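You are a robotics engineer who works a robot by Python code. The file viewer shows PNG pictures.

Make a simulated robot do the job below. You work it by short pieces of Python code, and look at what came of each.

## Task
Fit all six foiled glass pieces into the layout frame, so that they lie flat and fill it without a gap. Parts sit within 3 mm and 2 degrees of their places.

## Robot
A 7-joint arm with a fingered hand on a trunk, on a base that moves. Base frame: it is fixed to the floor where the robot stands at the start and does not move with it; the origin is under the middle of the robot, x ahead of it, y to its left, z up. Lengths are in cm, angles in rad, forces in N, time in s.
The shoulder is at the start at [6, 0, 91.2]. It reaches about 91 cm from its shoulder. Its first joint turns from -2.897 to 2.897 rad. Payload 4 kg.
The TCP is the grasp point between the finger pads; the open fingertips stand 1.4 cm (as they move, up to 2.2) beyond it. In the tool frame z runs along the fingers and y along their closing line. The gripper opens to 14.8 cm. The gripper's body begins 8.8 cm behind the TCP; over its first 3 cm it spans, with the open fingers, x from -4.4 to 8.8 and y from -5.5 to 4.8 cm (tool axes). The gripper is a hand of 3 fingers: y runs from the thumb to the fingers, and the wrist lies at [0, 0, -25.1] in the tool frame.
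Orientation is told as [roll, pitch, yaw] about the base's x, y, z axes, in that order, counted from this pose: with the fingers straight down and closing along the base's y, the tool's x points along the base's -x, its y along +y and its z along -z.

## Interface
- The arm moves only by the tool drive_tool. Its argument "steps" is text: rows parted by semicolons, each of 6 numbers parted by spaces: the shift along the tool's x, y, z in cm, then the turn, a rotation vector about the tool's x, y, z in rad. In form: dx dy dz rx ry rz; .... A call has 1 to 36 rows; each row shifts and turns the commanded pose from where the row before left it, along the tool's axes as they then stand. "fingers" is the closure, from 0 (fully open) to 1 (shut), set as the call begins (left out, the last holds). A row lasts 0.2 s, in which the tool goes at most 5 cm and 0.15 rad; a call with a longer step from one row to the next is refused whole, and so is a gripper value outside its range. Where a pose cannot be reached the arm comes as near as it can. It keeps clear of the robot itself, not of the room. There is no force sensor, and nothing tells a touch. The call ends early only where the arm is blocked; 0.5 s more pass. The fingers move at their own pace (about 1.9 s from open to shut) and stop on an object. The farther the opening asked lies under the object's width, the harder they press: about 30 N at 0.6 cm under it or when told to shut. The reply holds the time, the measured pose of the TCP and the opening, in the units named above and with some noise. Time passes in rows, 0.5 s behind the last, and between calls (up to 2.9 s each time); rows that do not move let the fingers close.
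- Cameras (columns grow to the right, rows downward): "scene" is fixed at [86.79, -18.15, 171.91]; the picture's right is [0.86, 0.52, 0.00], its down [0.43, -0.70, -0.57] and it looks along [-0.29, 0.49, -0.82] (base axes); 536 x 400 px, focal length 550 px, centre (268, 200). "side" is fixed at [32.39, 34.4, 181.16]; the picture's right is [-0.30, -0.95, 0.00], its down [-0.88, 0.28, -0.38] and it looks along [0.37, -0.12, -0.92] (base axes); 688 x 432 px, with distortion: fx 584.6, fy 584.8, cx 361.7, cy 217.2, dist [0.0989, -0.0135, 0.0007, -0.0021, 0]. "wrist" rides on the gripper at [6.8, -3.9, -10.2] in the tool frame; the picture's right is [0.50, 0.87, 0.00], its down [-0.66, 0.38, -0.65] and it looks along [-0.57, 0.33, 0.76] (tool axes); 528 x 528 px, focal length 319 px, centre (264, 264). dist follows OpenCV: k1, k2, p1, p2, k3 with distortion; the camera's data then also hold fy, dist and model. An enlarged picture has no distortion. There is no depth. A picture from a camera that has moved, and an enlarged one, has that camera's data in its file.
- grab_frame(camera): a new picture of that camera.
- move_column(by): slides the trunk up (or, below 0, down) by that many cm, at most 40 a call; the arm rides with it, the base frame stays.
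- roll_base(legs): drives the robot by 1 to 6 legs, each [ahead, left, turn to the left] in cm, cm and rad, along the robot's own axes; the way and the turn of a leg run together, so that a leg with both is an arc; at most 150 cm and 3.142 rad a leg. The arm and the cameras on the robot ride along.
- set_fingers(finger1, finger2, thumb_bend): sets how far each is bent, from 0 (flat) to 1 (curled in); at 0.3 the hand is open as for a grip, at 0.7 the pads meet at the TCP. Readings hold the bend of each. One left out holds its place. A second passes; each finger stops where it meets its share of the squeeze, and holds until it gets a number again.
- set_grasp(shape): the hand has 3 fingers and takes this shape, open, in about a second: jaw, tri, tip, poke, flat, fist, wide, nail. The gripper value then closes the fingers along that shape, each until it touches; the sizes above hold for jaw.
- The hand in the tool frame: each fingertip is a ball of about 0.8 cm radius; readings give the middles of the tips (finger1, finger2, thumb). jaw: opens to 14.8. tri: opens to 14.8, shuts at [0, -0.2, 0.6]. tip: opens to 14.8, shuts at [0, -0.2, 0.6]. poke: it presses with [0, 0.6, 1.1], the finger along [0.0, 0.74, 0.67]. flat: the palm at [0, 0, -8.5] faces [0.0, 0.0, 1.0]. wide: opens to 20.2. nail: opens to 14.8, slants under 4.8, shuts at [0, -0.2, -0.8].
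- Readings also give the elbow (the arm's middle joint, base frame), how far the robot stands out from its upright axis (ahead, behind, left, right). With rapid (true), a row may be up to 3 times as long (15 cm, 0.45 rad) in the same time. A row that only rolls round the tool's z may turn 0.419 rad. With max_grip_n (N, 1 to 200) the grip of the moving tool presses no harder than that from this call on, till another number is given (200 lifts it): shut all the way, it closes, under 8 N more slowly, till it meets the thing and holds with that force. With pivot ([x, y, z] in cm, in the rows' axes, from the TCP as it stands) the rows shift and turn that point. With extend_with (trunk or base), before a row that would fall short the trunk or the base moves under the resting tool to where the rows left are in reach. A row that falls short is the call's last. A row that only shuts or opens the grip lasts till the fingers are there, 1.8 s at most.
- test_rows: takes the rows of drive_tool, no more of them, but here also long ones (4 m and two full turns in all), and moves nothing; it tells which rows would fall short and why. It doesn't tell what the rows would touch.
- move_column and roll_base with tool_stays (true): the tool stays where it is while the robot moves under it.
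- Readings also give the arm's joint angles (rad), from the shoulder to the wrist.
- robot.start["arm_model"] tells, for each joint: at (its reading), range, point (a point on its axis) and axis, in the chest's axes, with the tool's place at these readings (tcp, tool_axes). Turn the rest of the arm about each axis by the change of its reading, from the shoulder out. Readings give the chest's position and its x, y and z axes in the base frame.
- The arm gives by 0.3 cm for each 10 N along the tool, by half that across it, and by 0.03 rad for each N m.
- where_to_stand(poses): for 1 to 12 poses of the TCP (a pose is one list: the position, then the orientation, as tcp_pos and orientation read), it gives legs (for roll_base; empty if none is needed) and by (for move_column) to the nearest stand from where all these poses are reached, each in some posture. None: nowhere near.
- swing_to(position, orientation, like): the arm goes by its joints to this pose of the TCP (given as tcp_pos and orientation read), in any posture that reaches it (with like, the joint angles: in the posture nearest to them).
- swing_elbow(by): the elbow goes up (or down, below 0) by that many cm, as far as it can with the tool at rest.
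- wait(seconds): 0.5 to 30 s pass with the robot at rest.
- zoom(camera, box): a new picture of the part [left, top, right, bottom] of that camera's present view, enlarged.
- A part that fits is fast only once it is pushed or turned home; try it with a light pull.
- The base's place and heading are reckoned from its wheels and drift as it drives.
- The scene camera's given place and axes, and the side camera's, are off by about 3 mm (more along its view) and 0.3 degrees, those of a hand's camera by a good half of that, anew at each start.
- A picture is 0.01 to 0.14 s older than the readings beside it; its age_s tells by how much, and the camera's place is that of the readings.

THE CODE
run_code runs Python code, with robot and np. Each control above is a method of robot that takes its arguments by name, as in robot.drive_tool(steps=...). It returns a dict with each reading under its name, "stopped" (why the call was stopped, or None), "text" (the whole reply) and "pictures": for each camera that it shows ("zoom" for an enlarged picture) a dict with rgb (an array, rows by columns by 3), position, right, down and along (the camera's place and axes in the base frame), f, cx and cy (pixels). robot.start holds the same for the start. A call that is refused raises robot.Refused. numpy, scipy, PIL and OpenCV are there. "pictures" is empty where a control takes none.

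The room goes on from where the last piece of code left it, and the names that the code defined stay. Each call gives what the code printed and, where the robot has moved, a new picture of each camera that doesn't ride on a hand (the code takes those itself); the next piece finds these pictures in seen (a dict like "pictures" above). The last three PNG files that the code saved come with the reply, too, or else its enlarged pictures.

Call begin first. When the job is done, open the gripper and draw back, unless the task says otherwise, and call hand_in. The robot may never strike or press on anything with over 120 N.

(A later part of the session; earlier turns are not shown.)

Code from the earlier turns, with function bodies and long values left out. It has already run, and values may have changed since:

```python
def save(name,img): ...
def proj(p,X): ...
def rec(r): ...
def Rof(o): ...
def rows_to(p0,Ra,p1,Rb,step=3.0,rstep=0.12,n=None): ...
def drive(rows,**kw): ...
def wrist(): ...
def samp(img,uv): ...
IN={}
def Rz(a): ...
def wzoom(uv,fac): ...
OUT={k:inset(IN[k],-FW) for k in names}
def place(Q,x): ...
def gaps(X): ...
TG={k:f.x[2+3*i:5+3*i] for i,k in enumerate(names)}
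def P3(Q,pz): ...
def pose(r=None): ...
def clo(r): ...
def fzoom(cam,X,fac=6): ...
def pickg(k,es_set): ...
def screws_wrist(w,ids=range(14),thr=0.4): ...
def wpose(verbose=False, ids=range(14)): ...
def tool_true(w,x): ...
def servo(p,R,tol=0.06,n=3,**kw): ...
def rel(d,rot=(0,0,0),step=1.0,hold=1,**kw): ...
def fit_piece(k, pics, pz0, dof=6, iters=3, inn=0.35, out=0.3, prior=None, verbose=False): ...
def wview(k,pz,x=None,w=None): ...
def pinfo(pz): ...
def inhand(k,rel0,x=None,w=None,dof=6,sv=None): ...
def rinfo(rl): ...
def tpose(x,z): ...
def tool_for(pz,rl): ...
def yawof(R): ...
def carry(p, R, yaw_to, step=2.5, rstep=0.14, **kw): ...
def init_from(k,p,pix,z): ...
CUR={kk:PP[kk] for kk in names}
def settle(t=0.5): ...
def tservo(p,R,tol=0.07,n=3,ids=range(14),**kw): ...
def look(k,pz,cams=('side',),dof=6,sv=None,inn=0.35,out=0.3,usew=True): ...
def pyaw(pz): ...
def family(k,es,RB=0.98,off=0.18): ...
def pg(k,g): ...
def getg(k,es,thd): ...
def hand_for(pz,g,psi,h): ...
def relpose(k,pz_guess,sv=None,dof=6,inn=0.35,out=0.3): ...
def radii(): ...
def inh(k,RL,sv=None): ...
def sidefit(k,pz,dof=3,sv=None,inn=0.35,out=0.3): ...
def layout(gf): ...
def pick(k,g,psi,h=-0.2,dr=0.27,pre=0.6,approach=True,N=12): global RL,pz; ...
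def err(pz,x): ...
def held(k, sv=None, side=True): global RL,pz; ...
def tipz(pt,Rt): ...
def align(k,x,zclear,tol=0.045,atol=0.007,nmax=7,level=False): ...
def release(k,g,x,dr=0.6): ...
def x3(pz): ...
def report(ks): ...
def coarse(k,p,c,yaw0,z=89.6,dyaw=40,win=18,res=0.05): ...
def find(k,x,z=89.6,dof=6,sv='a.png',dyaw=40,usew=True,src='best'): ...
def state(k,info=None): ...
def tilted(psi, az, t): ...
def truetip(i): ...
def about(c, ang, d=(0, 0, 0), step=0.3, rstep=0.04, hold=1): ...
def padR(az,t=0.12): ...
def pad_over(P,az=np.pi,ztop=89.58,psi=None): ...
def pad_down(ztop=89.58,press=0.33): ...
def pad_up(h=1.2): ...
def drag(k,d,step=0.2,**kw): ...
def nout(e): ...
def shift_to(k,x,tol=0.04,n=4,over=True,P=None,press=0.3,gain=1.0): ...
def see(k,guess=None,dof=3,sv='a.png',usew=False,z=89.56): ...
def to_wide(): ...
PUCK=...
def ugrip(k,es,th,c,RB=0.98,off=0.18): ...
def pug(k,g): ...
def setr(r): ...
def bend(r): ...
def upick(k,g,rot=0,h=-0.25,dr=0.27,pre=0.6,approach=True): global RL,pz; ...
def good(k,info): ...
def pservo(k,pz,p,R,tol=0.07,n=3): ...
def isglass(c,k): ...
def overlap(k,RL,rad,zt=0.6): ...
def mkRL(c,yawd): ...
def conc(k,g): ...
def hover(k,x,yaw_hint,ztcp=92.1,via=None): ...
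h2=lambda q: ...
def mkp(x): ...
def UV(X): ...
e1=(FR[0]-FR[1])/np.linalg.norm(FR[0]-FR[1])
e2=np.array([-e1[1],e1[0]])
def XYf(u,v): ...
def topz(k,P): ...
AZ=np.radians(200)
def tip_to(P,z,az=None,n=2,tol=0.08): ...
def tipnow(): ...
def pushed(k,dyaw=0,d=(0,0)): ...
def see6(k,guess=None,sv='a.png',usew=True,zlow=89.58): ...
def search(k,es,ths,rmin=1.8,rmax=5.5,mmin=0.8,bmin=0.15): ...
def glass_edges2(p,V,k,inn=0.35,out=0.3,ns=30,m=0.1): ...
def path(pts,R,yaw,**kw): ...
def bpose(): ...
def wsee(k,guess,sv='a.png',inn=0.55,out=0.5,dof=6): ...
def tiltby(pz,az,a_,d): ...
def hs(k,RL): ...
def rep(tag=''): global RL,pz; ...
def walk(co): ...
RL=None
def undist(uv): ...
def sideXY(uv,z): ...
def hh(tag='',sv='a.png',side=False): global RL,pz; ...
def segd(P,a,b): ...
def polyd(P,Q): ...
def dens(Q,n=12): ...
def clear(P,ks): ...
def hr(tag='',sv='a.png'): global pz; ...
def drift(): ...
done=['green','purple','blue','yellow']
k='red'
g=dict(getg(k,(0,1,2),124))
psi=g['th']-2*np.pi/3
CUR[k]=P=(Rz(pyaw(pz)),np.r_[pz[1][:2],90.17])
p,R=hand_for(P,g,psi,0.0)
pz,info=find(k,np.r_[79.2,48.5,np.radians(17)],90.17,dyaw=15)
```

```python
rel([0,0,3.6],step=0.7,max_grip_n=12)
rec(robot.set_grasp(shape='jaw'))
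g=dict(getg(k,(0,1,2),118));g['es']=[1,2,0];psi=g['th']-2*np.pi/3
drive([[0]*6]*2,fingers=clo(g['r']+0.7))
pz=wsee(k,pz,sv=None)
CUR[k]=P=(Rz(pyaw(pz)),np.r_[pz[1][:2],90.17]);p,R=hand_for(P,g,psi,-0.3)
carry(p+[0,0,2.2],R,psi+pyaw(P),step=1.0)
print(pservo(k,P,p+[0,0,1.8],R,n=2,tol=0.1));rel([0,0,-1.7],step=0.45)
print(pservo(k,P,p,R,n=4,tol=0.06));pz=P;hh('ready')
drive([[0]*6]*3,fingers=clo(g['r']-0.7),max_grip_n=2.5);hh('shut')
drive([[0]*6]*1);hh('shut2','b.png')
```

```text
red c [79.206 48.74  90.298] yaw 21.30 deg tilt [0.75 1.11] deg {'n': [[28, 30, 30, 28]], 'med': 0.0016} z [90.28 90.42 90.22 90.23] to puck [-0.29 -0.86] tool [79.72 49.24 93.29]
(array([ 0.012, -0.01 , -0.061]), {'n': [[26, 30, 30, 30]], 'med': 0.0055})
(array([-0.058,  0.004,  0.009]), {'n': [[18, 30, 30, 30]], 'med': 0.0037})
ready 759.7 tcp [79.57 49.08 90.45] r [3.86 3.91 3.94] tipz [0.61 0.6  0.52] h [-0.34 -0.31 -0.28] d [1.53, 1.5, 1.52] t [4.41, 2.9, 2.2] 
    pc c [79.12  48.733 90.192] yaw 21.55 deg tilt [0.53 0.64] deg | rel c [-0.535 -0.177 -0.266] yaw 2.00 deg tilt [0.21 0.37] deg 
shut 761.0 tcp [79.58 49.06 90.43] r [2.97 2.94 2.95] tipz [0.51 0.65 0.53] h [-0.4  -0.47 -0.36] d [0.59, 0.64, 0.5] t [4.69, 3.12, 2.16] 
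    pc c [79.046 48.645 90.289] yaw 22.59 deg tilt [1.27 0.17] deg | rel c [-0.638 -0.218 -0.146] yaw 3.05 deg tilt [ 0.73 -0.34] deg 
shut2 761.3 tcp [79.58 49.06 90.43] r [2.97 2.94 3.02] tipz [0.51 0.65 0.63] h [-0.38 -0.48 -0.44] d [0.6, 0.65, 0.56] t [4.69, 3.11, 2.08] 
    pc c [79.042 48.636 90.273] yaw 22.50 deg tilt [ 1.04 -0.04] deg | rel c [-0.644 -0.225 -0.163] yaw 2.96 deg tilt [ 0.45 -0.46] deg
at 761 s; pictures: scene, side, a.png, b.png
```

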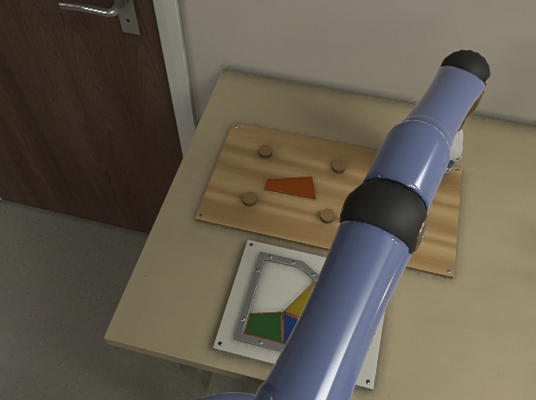

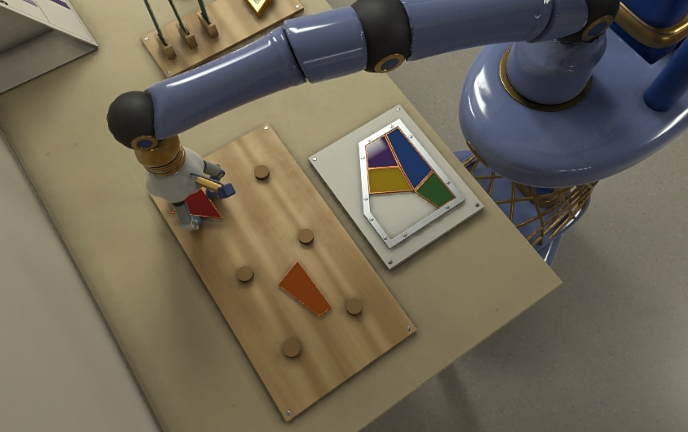

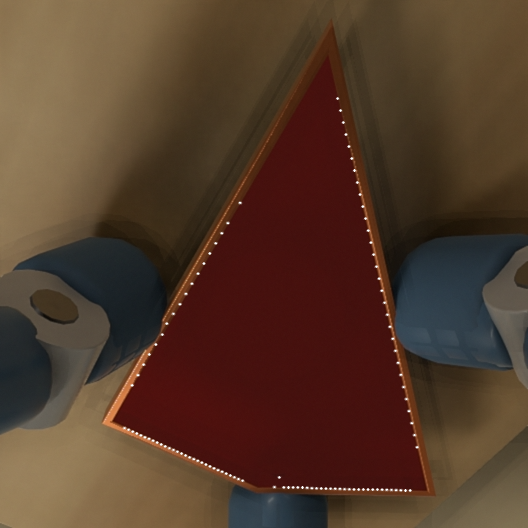

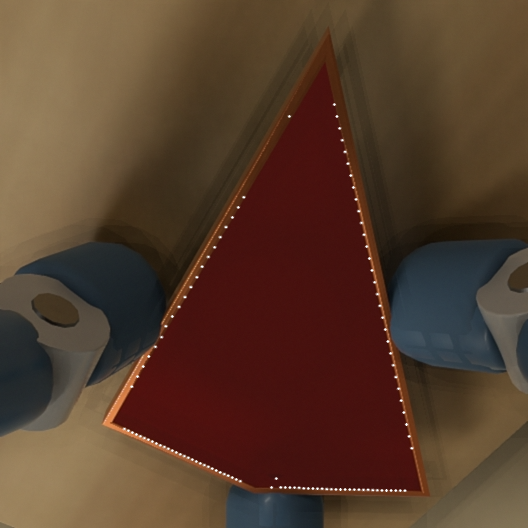

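```python
RL0=RL
rel([0,0,0.4],step=0.2,hold=0);hr('lift')
rel(np.r_[PUCK[k]-pz[1][:2],0],step=0.3,hold=0);hr('centred')
for i in range(4):
    if drift()[0]>3.5 or abs(drift()[1])>0.2: print('drift',drift());break
    about(np.r_[PUCK[k],90],(TG[k][2]-pyaw(pz))/(4-i),rstep=0.06,hold=0);hr('turn%d'%i)
print(drift())
```

```text
lift 762.1 tcp [79.64 48.94 90.88] r [2.97 2.94 3.02] tipz [0.51 0.65 0.63] h [-0.38 -0.47 -0.44] d [0.6, 0.65, 0.56] t [4.69, 3.11, 2.08] 
    pc c [79.107 48.51  90.728] yaw 22.45 deg tilt [1.03 0.03] deg | rel c [-0.644 -0.224 -0.16 ] yaw 2.94 deg tilt [ 0.51 -0.43] deg 
centred 763.1 tcp [79.3  48.46 90.91] r [2.97 2.94 3.02] tipz [0.51 0.65 0.63] h [-0.38 -0.48 -0.43] d [0.61, 0.64, 0.55] t [4.67, 3.07, 2.07] 
    pc c [78.782 48.026 90.755] yaw 22.09 deg tilt [ 0.87 -0.13] deg | rel c [-0.635 -0.234 -0.163] yaw 2.59 deg tilt [ 0.42 -0.55] deg 
turn0 764.4 tcp [79.15 48.59 90.83] r [2.97 2.94 3.02] tipz [0.51 0.65 0.63] h [-0.39 -0.44 -0.42] d [0.62, 0.65, 0.55] t [4.7, 3.09, 2.1] 
    pc c [78.769 48.037 90.665] yaw 37.02 deg tilt [1.05 0.15] deg | rel c [-0.629 -0.246 -0.17 ] yaw 3.03 deg tilt [ 1.01 -0.56] deg 
turn1 765.7 tcp [79.04 48.68 90.96] r [3.04 2.94 3.02] tipz [0.58 0.65 0.63] h [-0.28 -0.42 -0.35] d [0.7, 0.61, 0.57] t [4.7, 3.1, 2.12] 
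    pc c [78.796 48.075 90.678] yaw 51.53 deg tilt [-0.44 -0.65] deg | rel c [-0.618 -0.217 -0.28 ] yaw 3.08 deg tilt [-0.82 -0.14] deg 
turn2 766.9 tcp [78.91 48.46 90.82] r [3.04 2.94 3.02] tipz [0.58 0.65 0.63] h [-0.26 -0.42 -0.33] d [0.7, 0.61, 0.58] t [4.7, 3.11, 2.13] 
    pc c [78.823 47.816 90.53 ] yaw 66.10 deg tilt [-0.27 -0.98] deg | rel c [-0.615 -0.214 -0.296] yaw 3.13 deg tilt [-1.06 -0.4 ] deg {'n': [[4, 30, 30, 30]], 'med': 0.0018}
turn3 768.3 tcp [78.86 48.59 90.78] r [3.04 2.94 3.02] tipz [0.58 0.65 0.63] h [-0.24 -0.42 -0.29] d [0.7, 0.59, 0.59] t [4.68, 3.11, 2.14] 
    pc c [78.932 47.956 90.464] yaw 80.64 deg tilt [ 0.14 -1.21] deg | rel c [-0.605 -0.203 -0.32 ] yaw 3.12 deg tilt [-1.23 -0.61] deg {'n': [[2, 27, 30, 30]], 'med': 0.0016}
(np.float64(1.6868453157487235), np.float64(0.1567360159510911))
at 768 s; pictures: scene, side, a.png
```

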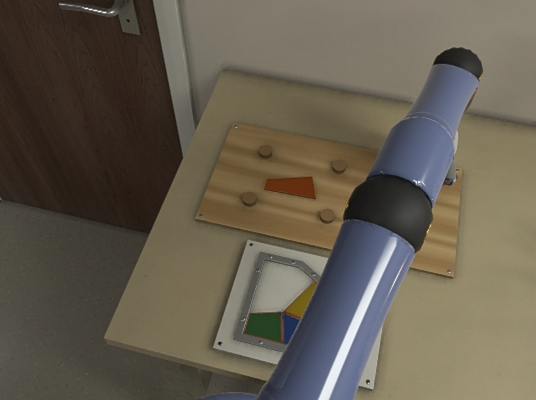

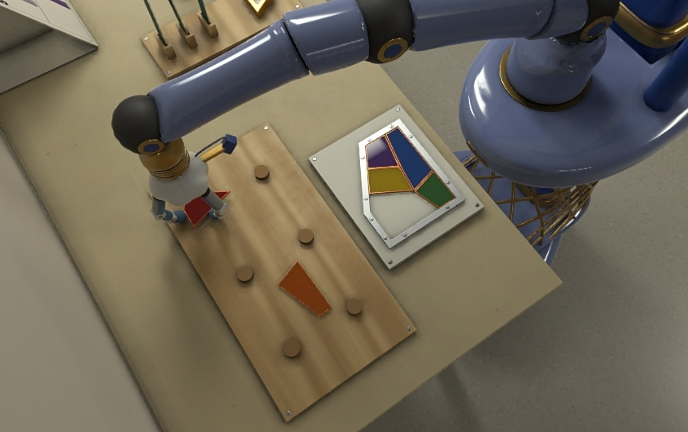

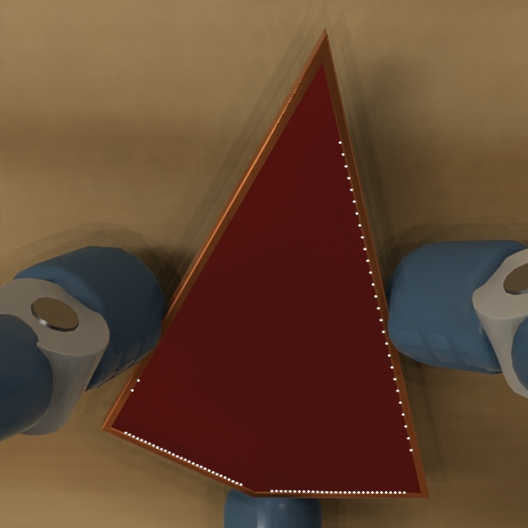

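```python
xl=np.r_[TG[k][:2]-1.95*e1-0.32*e2,TG[k][2]]
print('clear',[round(float(clear(v_[None],done)[0]),2) for v_ in place(OUT[k],xl)])
rel([0,0,1.15],step=0.45,hold=0)
p0,R_=pose();yw=yawof(R_);Rl=Rof([0,0,yw]);pt_=np.r_[xl[:2]-(Rl@RL[1])[:2],92.0]
carry(np.r_[(p0[:2]+pt_[:2])/2,92.0],Rl,yw,step=1.8);ok=hr('mid')
carry(pt_,Rl,yw,step=1.8);ok=hr('over')
print(drift())
align(k,xl,89.72,tol=0.07,atol=0.008,nmax=5)
hr('aligned')
```

```text
clear [1.41, 0.44, 0.48, 0.48]
mid 772.5 tcp [73.5  33.01 92.  ] r [2.99 2.94 3.02] tipz [0.52 0.65 0.63] h [-0.32 -0.47 -0.32] d [0.67, 0.62, 0.55] t [4.72, 3.09, 2.12] 
    pc c [73.605 32.363 91.763] yaw 80.59 deg tilt [ 1.57 -0.62] deg | rel c [-0.613 -0.244 -0.238] yaw 3.06 deg tilt [-0.25 -1.46] deg {'n': [[0, 27, 30, 30]], 'med': 0.0009}
over 775.8 tcp [67.63 17.93 91.88] r [2.99 2.94 3.02] tipz [0.52 0.65 0.63] h [-0.27 -0.47 -0.29] d [0.66, 0.61, 0.57] t [4.74, 3.13, 2.15] 
    pc c [67.727 17.273 91.611] yaw 81.10 deg tilt [ 1.29 -1.1 ] deg | rel c [-0.617 -0.235 -0.271] yaw 3.58 deg tilt [-0.87 -1.59] deg {'n': [[0, 29, 30, 30]], 'med': 0.0009}
(np.float64(1.7398360551734677), np.float64(0.107638749810131))
  775.8 err [ 0.191 -0.156] -0.51 dz -0.59 z 91.69 tilt [ 1.5 -1.1] relz 0.25 1 164 0.0017
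  776.9 err [-0.054 -0.002] 0.52 dz 0.0 z 91.06 tilt [ 1. -0.] relz 0.3 3 168 0.0032
  777.5 err [-0.036  0.   ] -0.38 dz -0.01 z 91.04 tilt [ 0.3 -1.3] relz 0.33 3 164 0.0021
aligned 777.5 tcp [67.9  17.81 91.27] r [2.95 2.94 3.02] tipz [0.6  0.65 0.63] h [-0.22 -0.47 -0.27] d [0.57, 0.59, 0.61] t [4.63, 3.16, 2.15] 
    pc c [67.951 17.168 90.94 ] yaw 81.12 deg tilt [ 0.4  -2.23] deg | rel c [-0.619 -0.187 -0.333] yaw 3.51 deg tilt [-2.21 -1.02] deg {'n': [[0, 30, 30, 30]], 'med': 0.001}
at 778 s; pictures: scene, side, c.png, a.png
```

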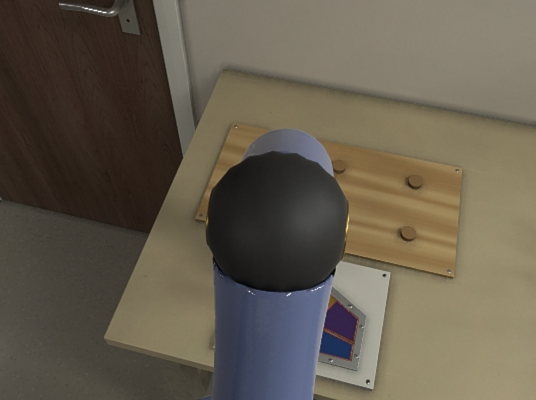

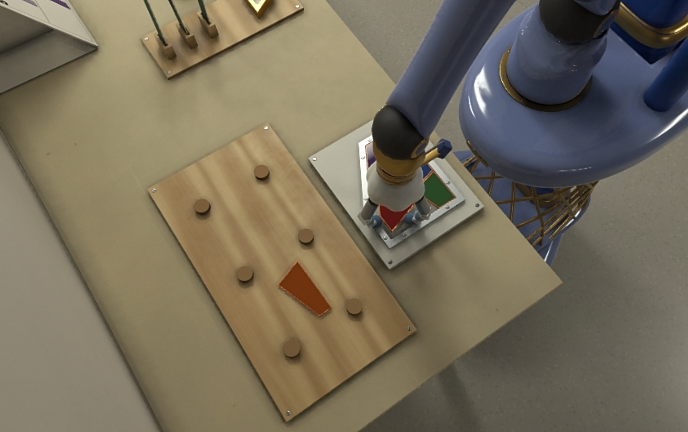

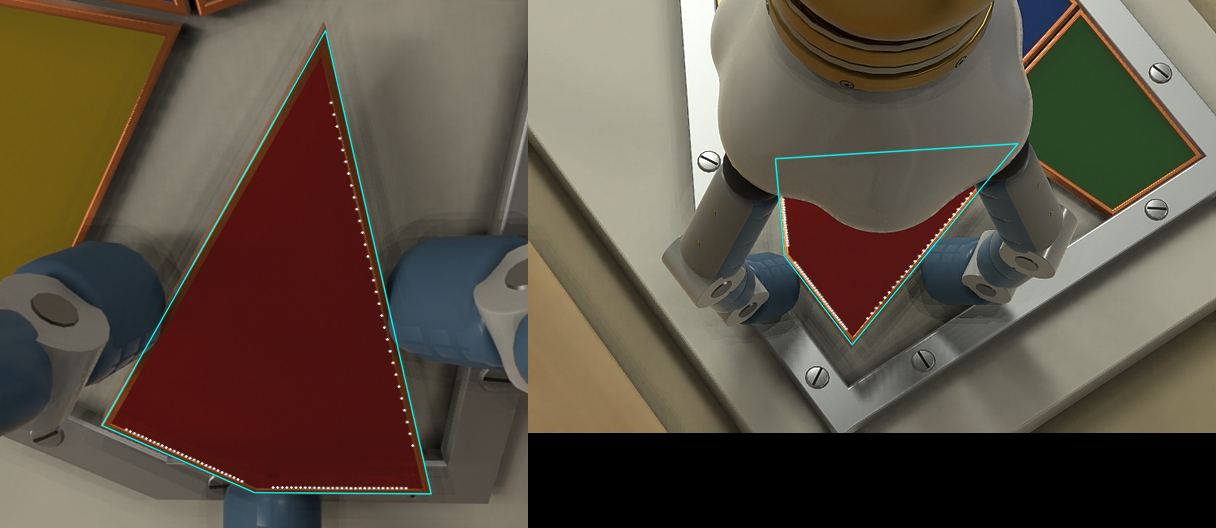

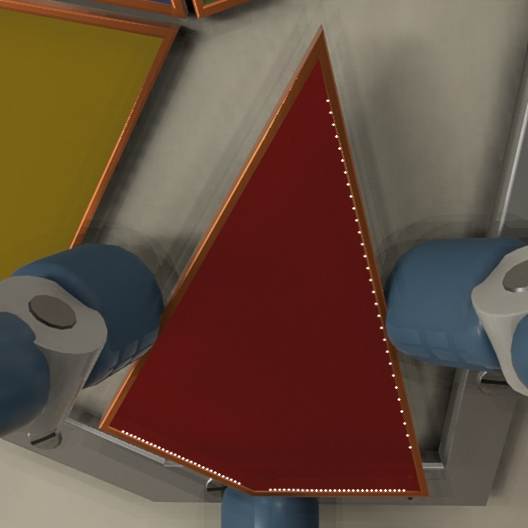

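```python
drive([[0]*6]*3,fingers=clo(g['r']+0.5),max_grip_n=2)
rel([0,0,2.5],step=0.7)
pz,info=find(k,xl,89.56,dyaw=15);state(k,info);print('off aim',-err(pz,xl)[:2],np.degrees(-err(pz,xl)[2]))
print('clear',[round(float(clear(v_[None],done)[0]),2) for v_ in place(OUT[k],x3(pz))])
```

```text
red c [67.985 17.221 89.536] yaw 81.22 deg tilt [ 0.24 -0.28] deg | off nominal [-1.674 -0.788] (1.85) 0.62 deg | z [89.54 89.51 89.56 89.55] {'n': [[14, 30, 30, 30], [20, 30, 30, 30]], 'med': 0.0016, 'cover': [0.86, 0.94]}
off aim [0.103 0.077] 0.6246521069337443
clear [1.29, 0.43, 0.47, 0.43]
at 780 s; pictures: scene, side, a.png
```

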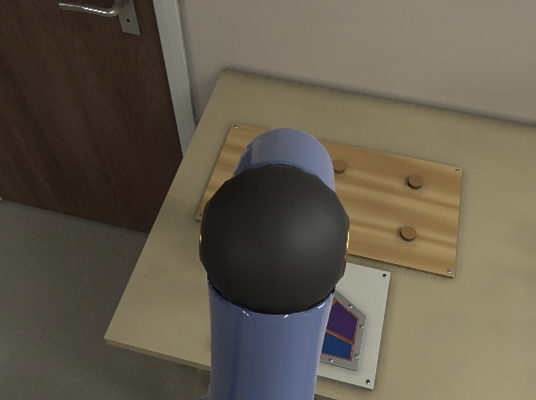

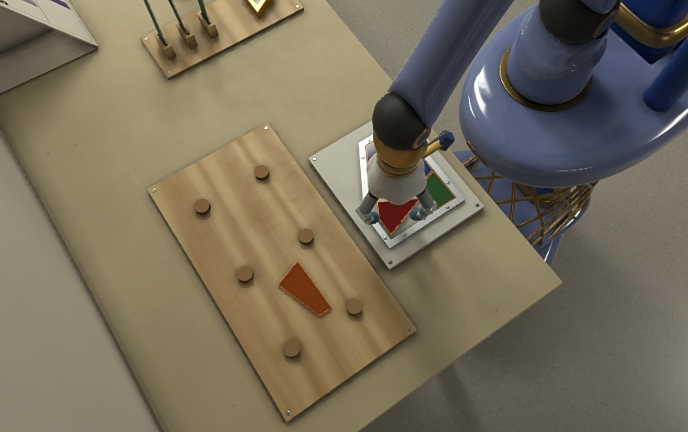

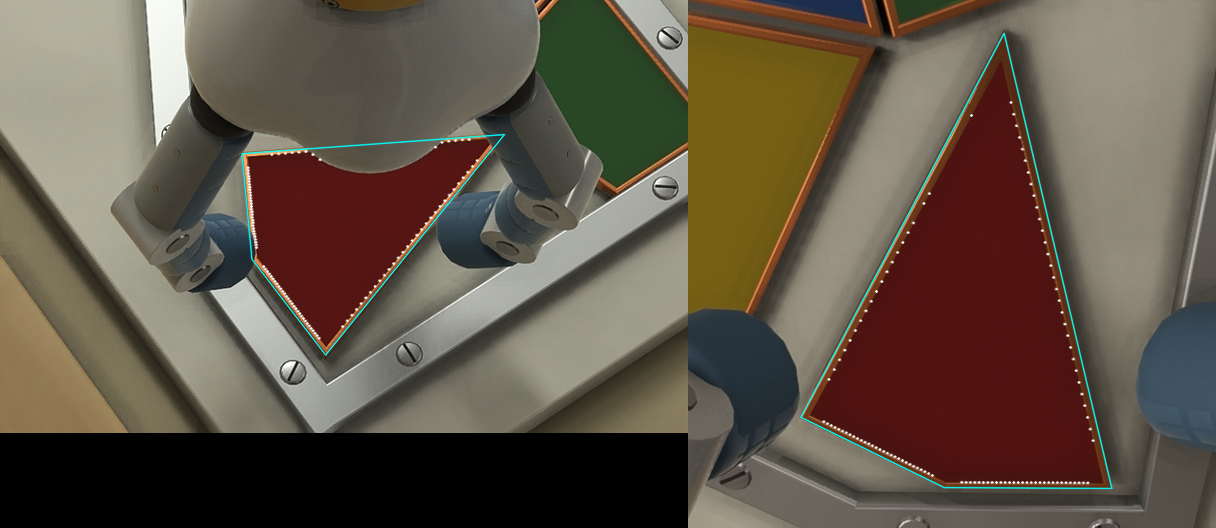

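```python
rel([0,0,3.0],step=1.5,max_grip_n=12);to_wide()
def gp(q,ks): return [(x_[0],x_[1].round(2).tolist()) for x_ in sum(gaps({j:x3(CUR[j]) for j in ks}),[]) if q in x_[0]]
pad_over(CUR[k][1][:2],az=AZ);see(k);pad_down(press=0.3);see(k)
aim=TG[k]+[0.11,0.05,0]
e=err(CUR[k],aim)[:2];drag(k,e*0.8,step=0.3)
print(gp(k,done+[k]))
shift_to(k,aim,tol=0.035,n=3,over=False);print(gp(k,done+[k]))
```

```text
red c [68.002 17.226 89.56 ] yaw 81.50 deg tilt [0. 0.] deg | off nominal [-1.657 -0.782] (1.83) 0.9 deg | z [89.56 89.56 89.56 89.56] {'n': [[18, 30, 30, 30]], 'med': 0.0073}
  pad at [68.02 17.37 90.28] 6
red c [67.994 17.228 89.56 ] yaw 81.51 deg tilt [0. 0.] deg | off nominal [-1.665 -0.78 ] (1.84) 0.91 deg | z [89.56 89.56 89.56 89.56] {'n': [[19, 30, 30, 30]], 'med': 0.0088}
red c [69.327 17.746 89.56 ] yaw 81.09 deg tilt [0. 0.] deg | off nominal [-0.332 -0.262] (0.42) 0.49 deg | z [89.56 89.56 89.56 89.56] {'n': [[19, 30, 30, 30]], 'med': 0.0088}
[(('red', 'F2'), [0.34, 0.31]), (('red', 'F3'), [0.49, 0.46]), (('yellow', 'red'), [0.42, 0.42])]
red c [69.775 18.09  89.56 ] yaw 81.04 deg tilt [0. 0.] deg | off nominal [0.116 0.082] (0.14) 0.44 deg | z [89.56 89.56 89.56 89.56] {'n': [[19, 30, 30, 30]], 'med': 0.0091}
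[(('red', 'F2'), [0.14, 0.11]), (('red', 'F3'), [0.05, 0.02]), (('yellow', 'red'), [0.06, 0.06])]
at 794 s; pictures: scene, side, a.png
```

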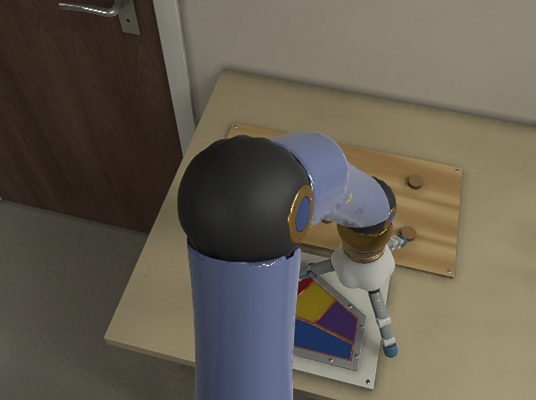

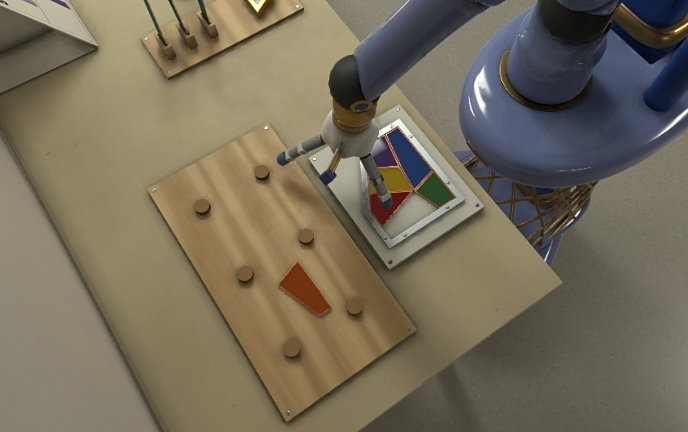

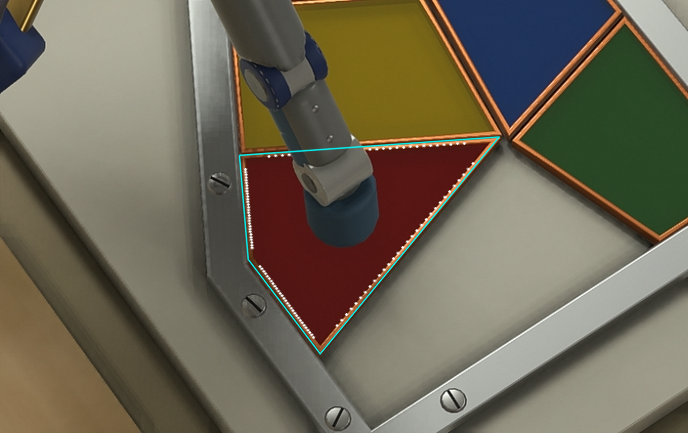

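```python
pad_up(1.5);rel([0,0,7.0],step=1.5)
rec(robot.set_grasp(shape='nail'))
done=['green','purple','blue','yellow','red']
k='orange';g=getg(k,(0,2,3),116);psi=g['th']
P=CUR[k];p,R=hand_for(P,g,psi,0.0)
carry(np.r_[p[:2],98.5],R,psi+pyaw(P),fingers=0.58,max_grip_n=12)
for q in done: see(q,sv=None)
from scipy.optimize import minimize
def mins(x): return np.concatenate([x_[1] for x_ in sum(gaps({**{j:x3(CUR[j]) for j in done},'orange':x}),[]) if 'orange' in x_[0]])
f=minimize(lambda y:np.log(np.exp(-mins(TG['orange']+y*[1,1,0.1])*40).sum()),np.zeros(3),method='Nelder-Mead',options=dict(xatol=1e-3,initial_simplex=np.r_[np.zeros((1,3)),np.eye(3)*0.05]))
XO=TG['orange']+f.x*[1,1,0.1];print(XO,f.x*[1,1,5.73])
print([(x_[0],x_[1].round(2).tolist()) for x_ in sum(gaps({**{j:x3(CUR[j]) for j in done},'orange':XO}),[]) if 'orange' in x_[0]])
save('a.png',fzoom('side',np.array([73,14,89.56]),4.5)['rgb'])
```

```text
green c [69.666  9.282 89.56 ] yaw 152.63 deg tilt [0. 0.] deg | off nominal [-0.06  -0.123] (0.14) 0.02 deg | z [89.56 89.56 89.56 89.56] {'n': [[30, 30, 30, 30]], 'med': 0.0074}
purple c [79.292 16.014 89.56 ] yaw -130.25 deg tilt [0. 0.] deg | off nominal [0.074 0.032] (0.08) -0.18 deg | z [89.56 89.56 89.56 89.56] {'n': [[30, 11, 4, 30]], 'med': 0.0031}
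blue c [77.172 11.529 89.56 ] yaw -166.13 deg tilt [0. 0.] deg | off nominal [ 0.084 -0.08 ] (0.12) 0.1 deg | z [89.56 89.56 89.56 89.56 89.56] {'n': [[30, 30, 30, 30, 30]], 'med': 0.0101}
yellow c [74.    16.484 89.56 ] yaw 105.46 deg tilt [0. 0.] deg | off nominal [0.039 0.053] (0.07) 0.4 deg | z [89.56 89.56 89.56 89.56] {'n': [[30, 0, 30, 10]], 'med': 0.0024}
red c [69.751 18.08  89.56 ] yaw 80.80 deg tilt [0. 0.] deg | off nominal [0.092 0.072] (0.12) 0.2 deg | z [89.56 89.56 89.56 89.56] {'n': [[30, 30, 30, 30]], 'med': 0.0068}
[66.852 15.013  4.734] [-0.012  0.016  0.021]
[(('orange', 'F1'), [0.14, 0.14]), (('orange', 'F2'), [0.13, 0.12]), (('green', 'orange'), [0.12, 0.13]), (('orange', 'red'), [0.15, 0.18])]
at 805 s; pictures: scene, side, a.png
```

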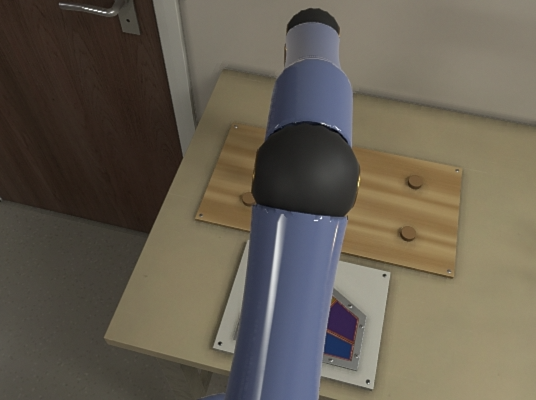

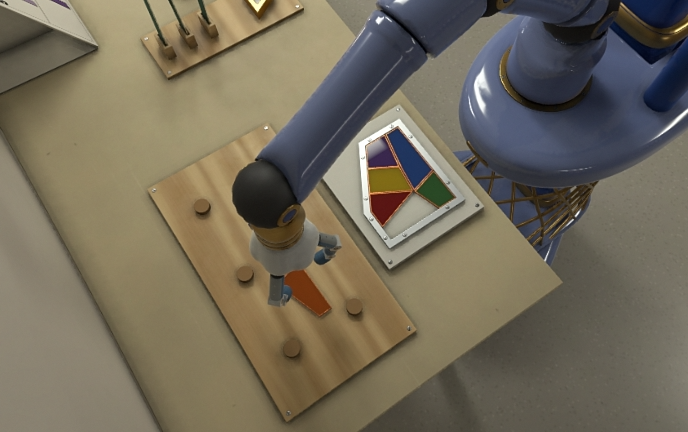

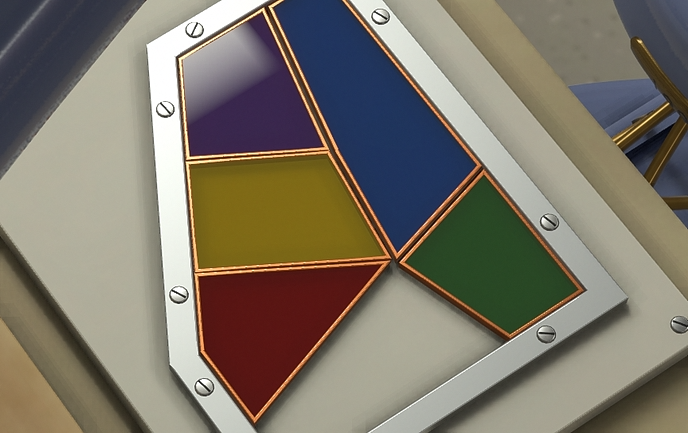

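```python
k='orange'
pz,info=look(k,CUR[k],dof=3,usew=False,sv=None);print(pinfo(pz),info)
carry(np.r_[p[:2],92.5],R,psi+pyaw(P),step=1.2)
pz,info=look(k,pz,dof=3,sv='b.png');print(pinfo(pz),info)
CUR[k]=P=pz;p,R=hand_for(P,g,psi,0.0)
a=wview(k,pz);V=P3(IN[k],pz)
fig=[]
for j in range(4):
    A_,B_=V[j],V[(j+1)%4];d=(B_-A_)/np.linalg.norm(B_-A_);n_=np.array([-d[1],d[0],0]);ss=np.arange(-0.4,0.6,0.04)
    pr=np.mean([samp(a['rgb'],proj(a,A_+t*(B_-A_)+ss[:,None]*n_)) for t in np.linspace(0.2,0.4,8)],0)
    print(j,' '.join('%.2f:%d,%d,%d'%(s_,*c_) for s_,c_ in zip(ss,pr)))
```

```text
c [59.769 35.404 89.16 ] yaw 3.14 deg tilt [0. 0.] deg {'n': [[27, 30, 22, 10]], 'med': 0.0038}
c [59.707 35.362 89.16 ] yaw 2.88 deg tilt [0. 0.] deg {'n': [[19, 30, 27, 0], [23, 30, 30, 30]], 'med': 0.0211}
0 -0.40:92,41,11 -0.36:92,41,11 -0.32:91,41,11 -0.28:91,41,11 -0.24:91,41,11 -0.20:91,41,12 -0.16:91,41,12 -0.12:91,41,12 -0.08:89,41,14 -0.04:74,35,12 -0.00:74,36,14 0.04:90,43,14 0.08:129,73,40 0.12:76,38,14 0.16:64,34,13 0.20:82,61,37 0.24:85,66,40 0.28:87,68,41 0.32:91,70,43 0.36:94,73,45 0.40:96,75,47 0.44:102,80,50 0.48:108,85,54 0.52:112,88,56 0.56:115,91,58
1 -0.40:86,40,11 -0.36:86,40,11 -0.32:86,40,12 -0.28:83,40,12 -0.24:75,37,10 -0.20:73,37,11 -0.16:74,37,12 -0.12:74,37,12 -0.08:75,37,11 -0.04:76,37,12 -0.00:77,37,11 0.04:85,40,13 0.08:104,58,31 0.12:73,33,10 0.16:65,30,11 0.20:75,48,28 0.24:87,66,43 0.28:86,67,43 0.32:87,68,43 0.36:89,70,45 0.40:90,72,45 0.44:91,72,46 0.48:92,73,46 0.52:92,73,46 0.56:92,73,46
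2 -0.40:87,40,11 -0.36:88,40,11 -0.32:87,40,12 -0.28:87,40,12 -0.24:84,40,12 -0.20:76,37,10 -0.16:73,37,11 -0.12:74,37,12 -0.08:75,37,11 -0.04:76,37,11 -0.00:77,36,9 0.04:101,53,24 0.08:99,52,25 0.12:72,32,10 0.16:70,36,16 0.20:80,55,33 0.24:82,62,38 0.28:83,62,38 0.32:85,64,39 0.36:88,67,41 0.40:91,69,43 0.44:94,72,45 0.48:97,74,46 0.52:99,76,47 0.56:99,76,47
3 -0.40:90,40,11 -0.36:88,40,11 -0.32:88,40,12 -0.28:88,40,11 -0.24:88,40,12 -0.20:88,40,12 -0.16:87,40,11 -0.12:86,40,11 -0.08:85,40,12 -0.04:85,40,12 -0.00:88,41,13 0.04:95,48,21 0.08:90,45,18 0.12:93,47,20 0.16:78,46,23 0.20:74,57,37 0.24:74,58,37 0.28:78,61,39 0.32:85,67,43 0.36:92,73,47 0.40:96,76,49 0.44:90,71,45 0.48:91,72,46 0.52:92,73,46 0.56:96,76,48
at 807 s; pictures: scene, side, b.png
```

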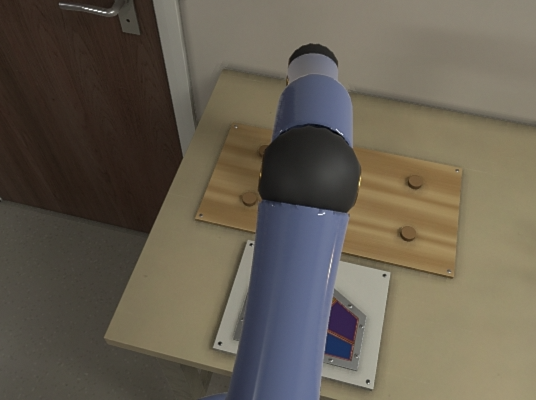

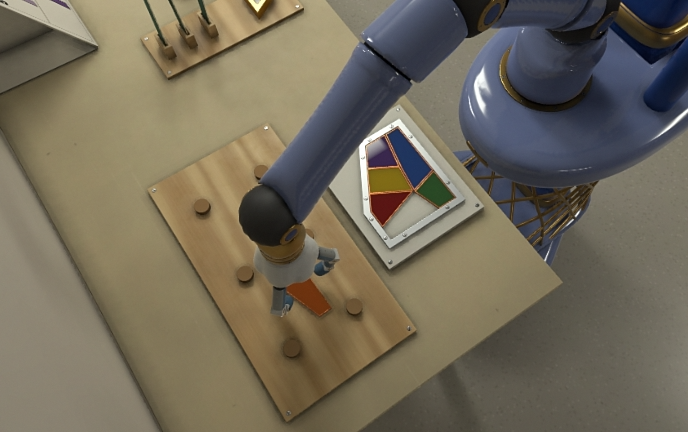

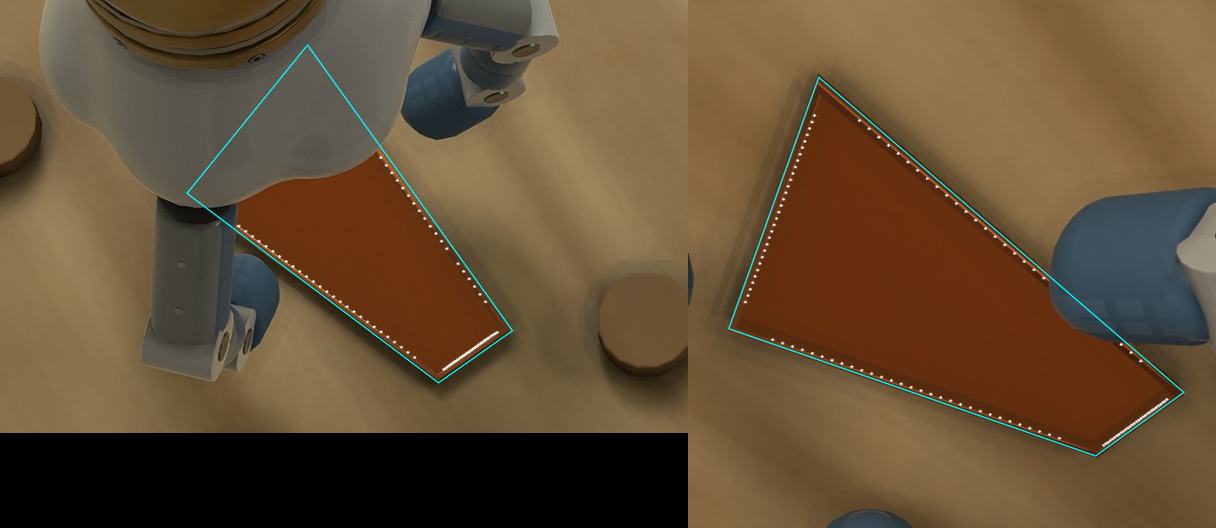

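```python
def oservo(p,R,tol=0.06,n=4):
    for i in range(n+1):
        rl,pzm,info=relpose(k,P,dof=3,inn=0.35,out=0.3);pt,Rt=pose()
        if np.linalg.norm(P[1]-pzm[1])>0.45: raise RuntimeError('bad fit %s'%info)
        pt=pt+(P[1]-pzm[1])
        if i==n or np.linalg.norm(pt-p)<tol: break
        drive(rows_to(pt,Rt,np.array(p,float),R,0.4,0.05)+[[0]*6])
    return (pt-p).round(2),info
CUR[k]=P=(Rz(np.radians(3.0)),np.array([59.75,35.39,89.16]));p,R=hand_for(P,g,psi,0.0)
drive([[0]*6]*2,fingers=0.625,max_grip_n=8)
print(oservo(np.r_[p[:2],90.4],R,tol=0.1,n=3))
print(oservo(np.r_[p[:2],89.42],R,tol=0.07,n=4));pz=P;hh('ready',side=True)
rel([0,0,-0.36],step=0.12,hold=1,fingers=0.655,max_grip_n=5);hh('0.655','b.png',side=True)
```

```text
(array([-0.05, -0.02,  0.02]), {'n': [[25, 30, 30, 23]], 'med': 0.0147})
(array([-0.02, -0.01, -0.06]), {'n': [[30, 30, 30, 30]], 'med': 0.0054})
ready 811.9 tcp [61.02 36.02 89.36] r [3.57 3.55 3.48] tipz [-0.42 -0.35 -0.45] h [0.87 0.58 1.05] d [1.22, 1.12, 0.96] t [4.53, 4.86, 2.71] 
    pc c [59.682 35.302 89.015] yaw 4.25 deg tilt [ 3.76 -0.11] deg | rel c [ 0.024  1.514 -0.351] yaw -114.99 deg tilt [-2.12 -2.89] deg 
0.655 812.8 tcp [60.96 36.18 88.99] r [3.2  3.27 3.34] tipz [-0.64 -0.66 -0.61] h [0.53 0.48 0.59] d [0.72, 1.0, 0.8] t [4.47, 4.82, 2.39] 
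    pc c [59.794 35.351 89.135] yaw 3.44 deg tilt [1.77 0.47] deg | rel c [-0.155  1.426  0.138] yaw -115.73 deg tilt [-0.61 -1.46] deg
at 813 s; pictures: scene, side, a.png, b.png
```

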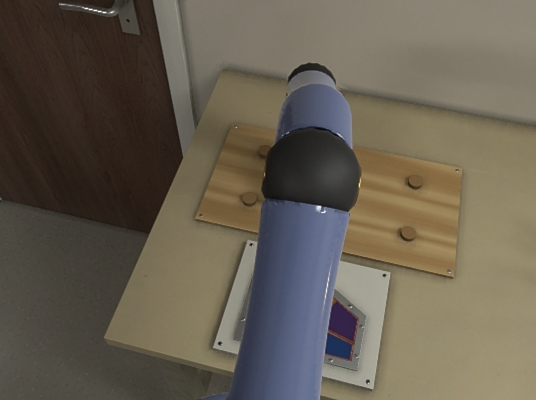

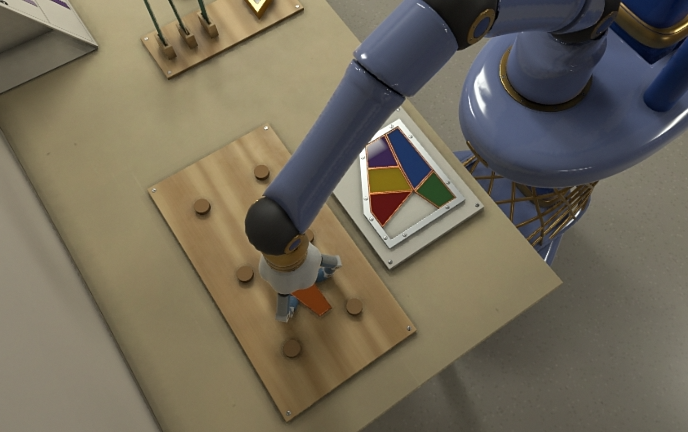

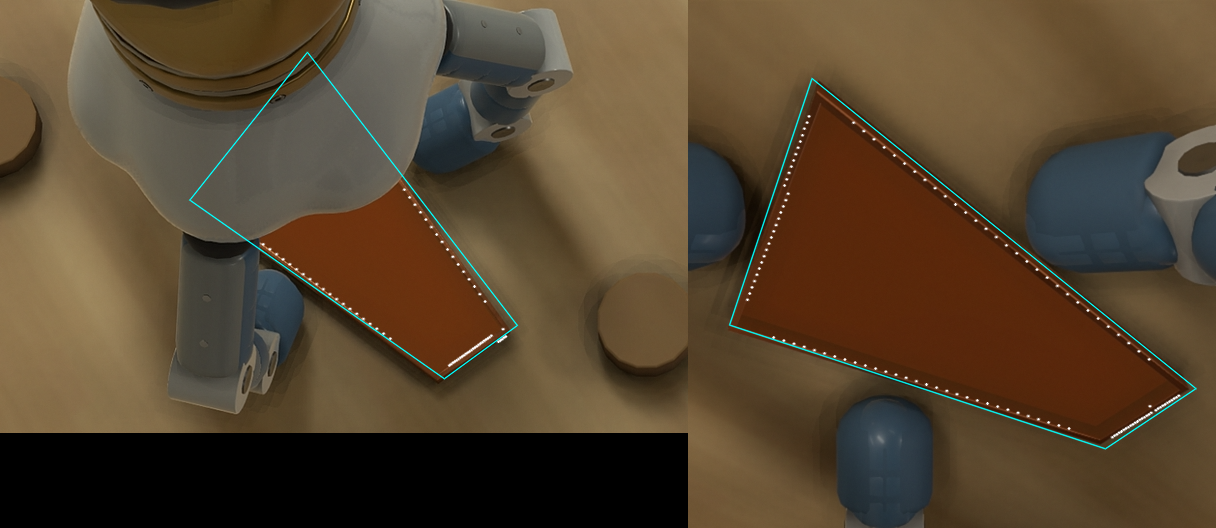

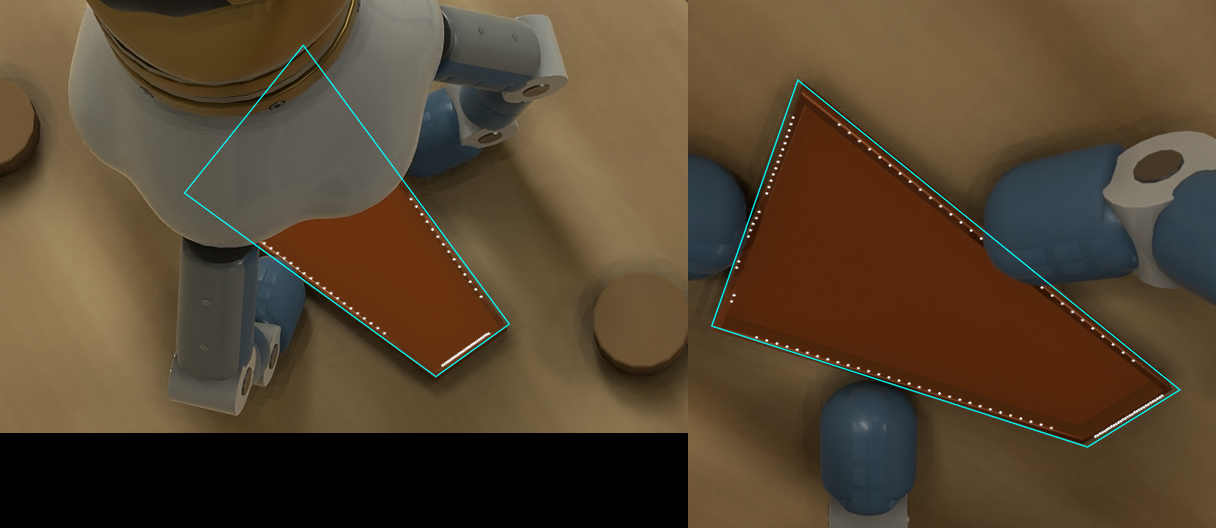

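```python
rel([0,0,-0.13],step=0.065,hold=2,fingers=0.78,max_grip_n=5);hh('shut','b.png',side=True)
rel([0,0,0.65],step=0.33,hold=0);pz=(pz[0],pz[1]+[0,0,0.5]);hh('lift',side=True)
hh('wrist only','c.png')
```

```text
shut 814.6 tcp [61.06 36.01 88.99] r [2.98 2.86 3.01] tipz [-0.77 -0.79 -0.85] h [0.98 0.7  1.2 ] d [0.64, 0.59, 0.41] t [4.3, 5.09, 2.53] 
    pc c [59.828 35.265 88.951] yaw 4.50 deg tilt [ 5.17 -0.67] deg | rel c [-0.047  1.443 -0.053] yaw -114.75 deg tilt [-3.34 -3.82] deg 
lift 815.3 tcp [61.15 36.26 89.48] r [2.98 2.86 3.01] tipz [-0.77 -0.79 -0.69] h [0.53 0.58 0.52] d [0.54, 0.67, 0.54] t [4.17, 5.12, 2.34] 
    pc c [59.945 35.39  89.713] yaw 3.14 deg tilt [0.74 0.81] deg | rel c [-0.175  1.48   0.225] yaw -116.12 deg tilt [ 0.27 -0.73] deg 
wrist only 815.3 tcp [61.15 36.26 89.48] r [2.98 2.86 3.01] tipz [-0.77 -0.79 -0.69] h [0.3  0.43 0.31] d [0.45, 0.81, 0.38] t [4.36, 4.96, 2.19] 
    pc c [60.163 35.366 89.907] yaw 3.13 deg tilt [0.04 1.58] deg | rel c [-0.302  1.303  0.421] yaw -116.13 deg tilt [ 1.3  -0.49] deg
at 815 s; pictures: scene, side, b.png, a.png, c.png
```

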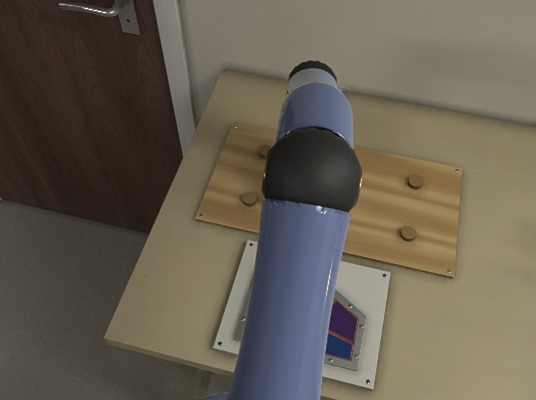

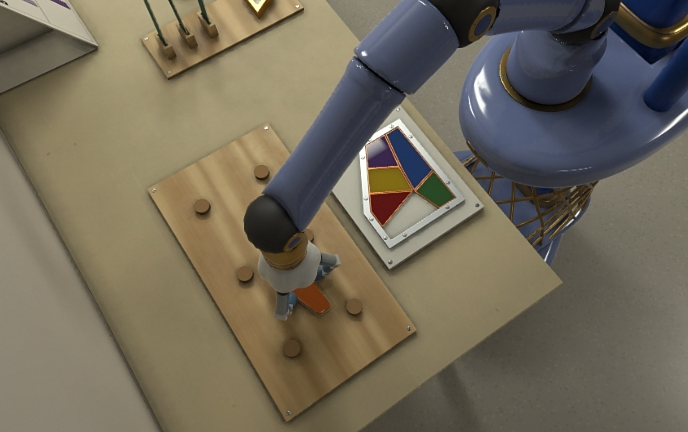

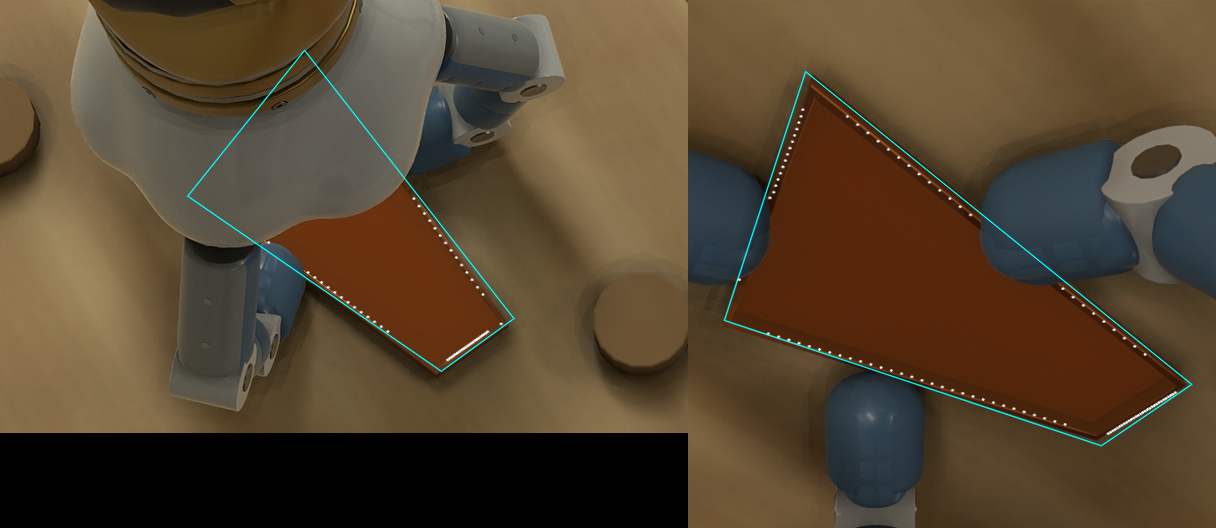

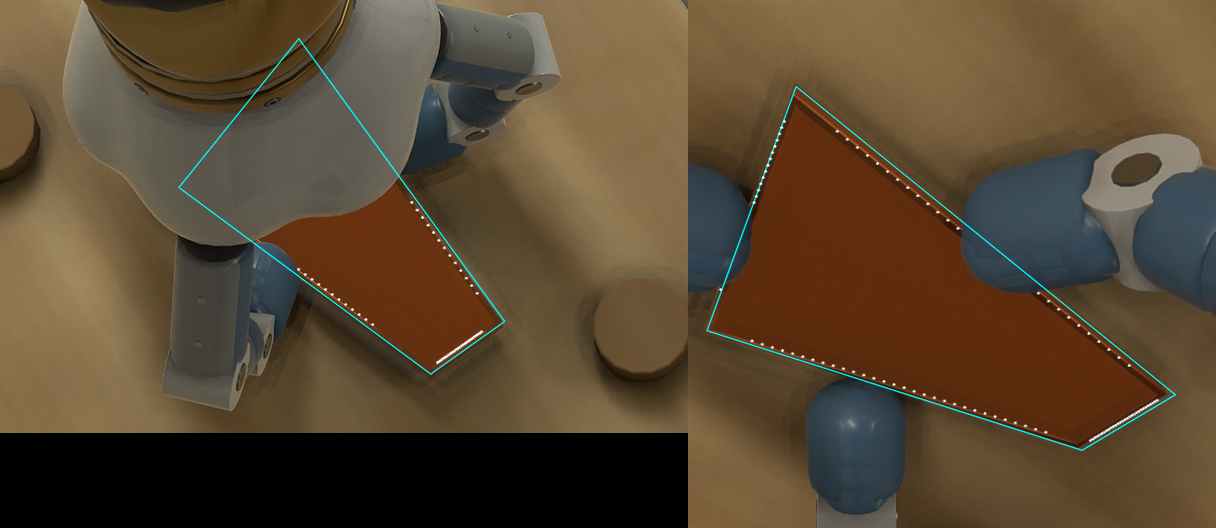

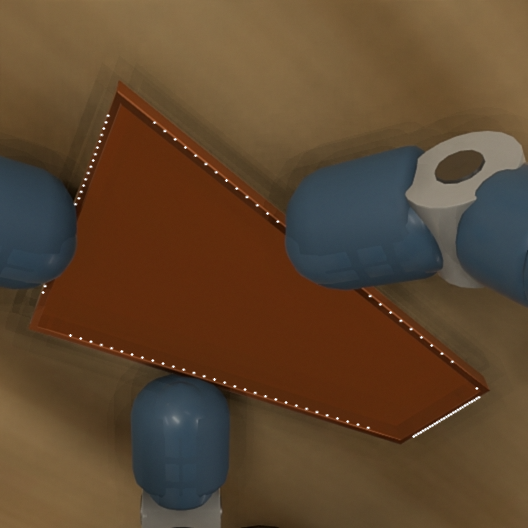

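```python
def fixz(): return wzoom((296,236),2.1)['rgb']
RL0=RL;ims=[fixz()];r0=radii()[0]
for i in range(4):
    dy=(XO[2]-2*np.pi-pyaw(pz))/(4-i)
    about(np.r_[pose()[0][:2],90],dy,rstep=0.07,hold=0);hr('turn%d'%i,None);ims.append(fixz())
    if np.abs(radii()[0]-r0).max()>0.25: print('changed');break
save('a.png',np.hstack([ims[0],ims[len(ims)//2],ims[-1]]))
save('b.png',(np.abs(ims[0].astype(int)-ims[-1])*3).clip(0,255).astype(np.uint8))
```

```text
turn0 816.9 tcp [61.1  36.31 89.62] r [2.98 2.86 3.01] tipz [-0.77 -0.79 -0.69] h [0.45 0.47 0.33] d [0.5, 0.76, 0.39] t [4.32, 4.95, 2.21] 
    pc c [59.82  35.929 89.945] yaw -20.28 deg tilt [-0.23 -0.02] deg | rel c [-0.242  1.311  0.323] yaw -116.56 deg tilt [-0.01  0.43] deg 
turn1 818.5 tcp [61.06 36.26 89.57] r [2.98 2.86 2.97] tipz [-0.77 -0.79 -0.75] h [0.51 0.5  0.44] d [0.52, 0.73, 0.38] t [4.27, 4.98, 2.29] 
    pc c [59.713 36.434 89.854] yaw -42.98 deg tilt [-0.27 -0.05] deg | rel c [-0.21   1.348  0.277] yaw -116.67 deg tilt [-0.3   0.48] deg 
turn2 820.1 tcp [61.3  36.19 89.5 ] r [2.98 2.86 2.97] tipz [-0.77 -0.79 -0.75] h [0.47 0.49 0.38] d [0.51, 0.73, 0.4] t [4.24, 4.98, 2.26] 
    pc c [60.109 36.884 89.818] yaw -66.30 deg tilt [-0.38  0.28] deg | rel c [-0.214  1.363  0.302] yaw -117.03 deg tilt [0.02 0.95] deg 
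turn3 821.7 tcp [61.14 36.26 89.6 ] r [2.98 2.83 2.97] tipz [-0.77 -0.79 -0.75] h [0.56 0.67 0.55] d [0.65, 0.53, 0.48] t [4.14, 5.1, 2.49] 
    pc c [60.374 37.522 89.768] yaw -87.71 deg tilt [0.8 0.6] deg | rel c [-0.076  1.477  0.164] yaw -116.02 deg tilt [0.93 0.42] deg
at 822 s; pictures: scene, side, a.png, b.png
```

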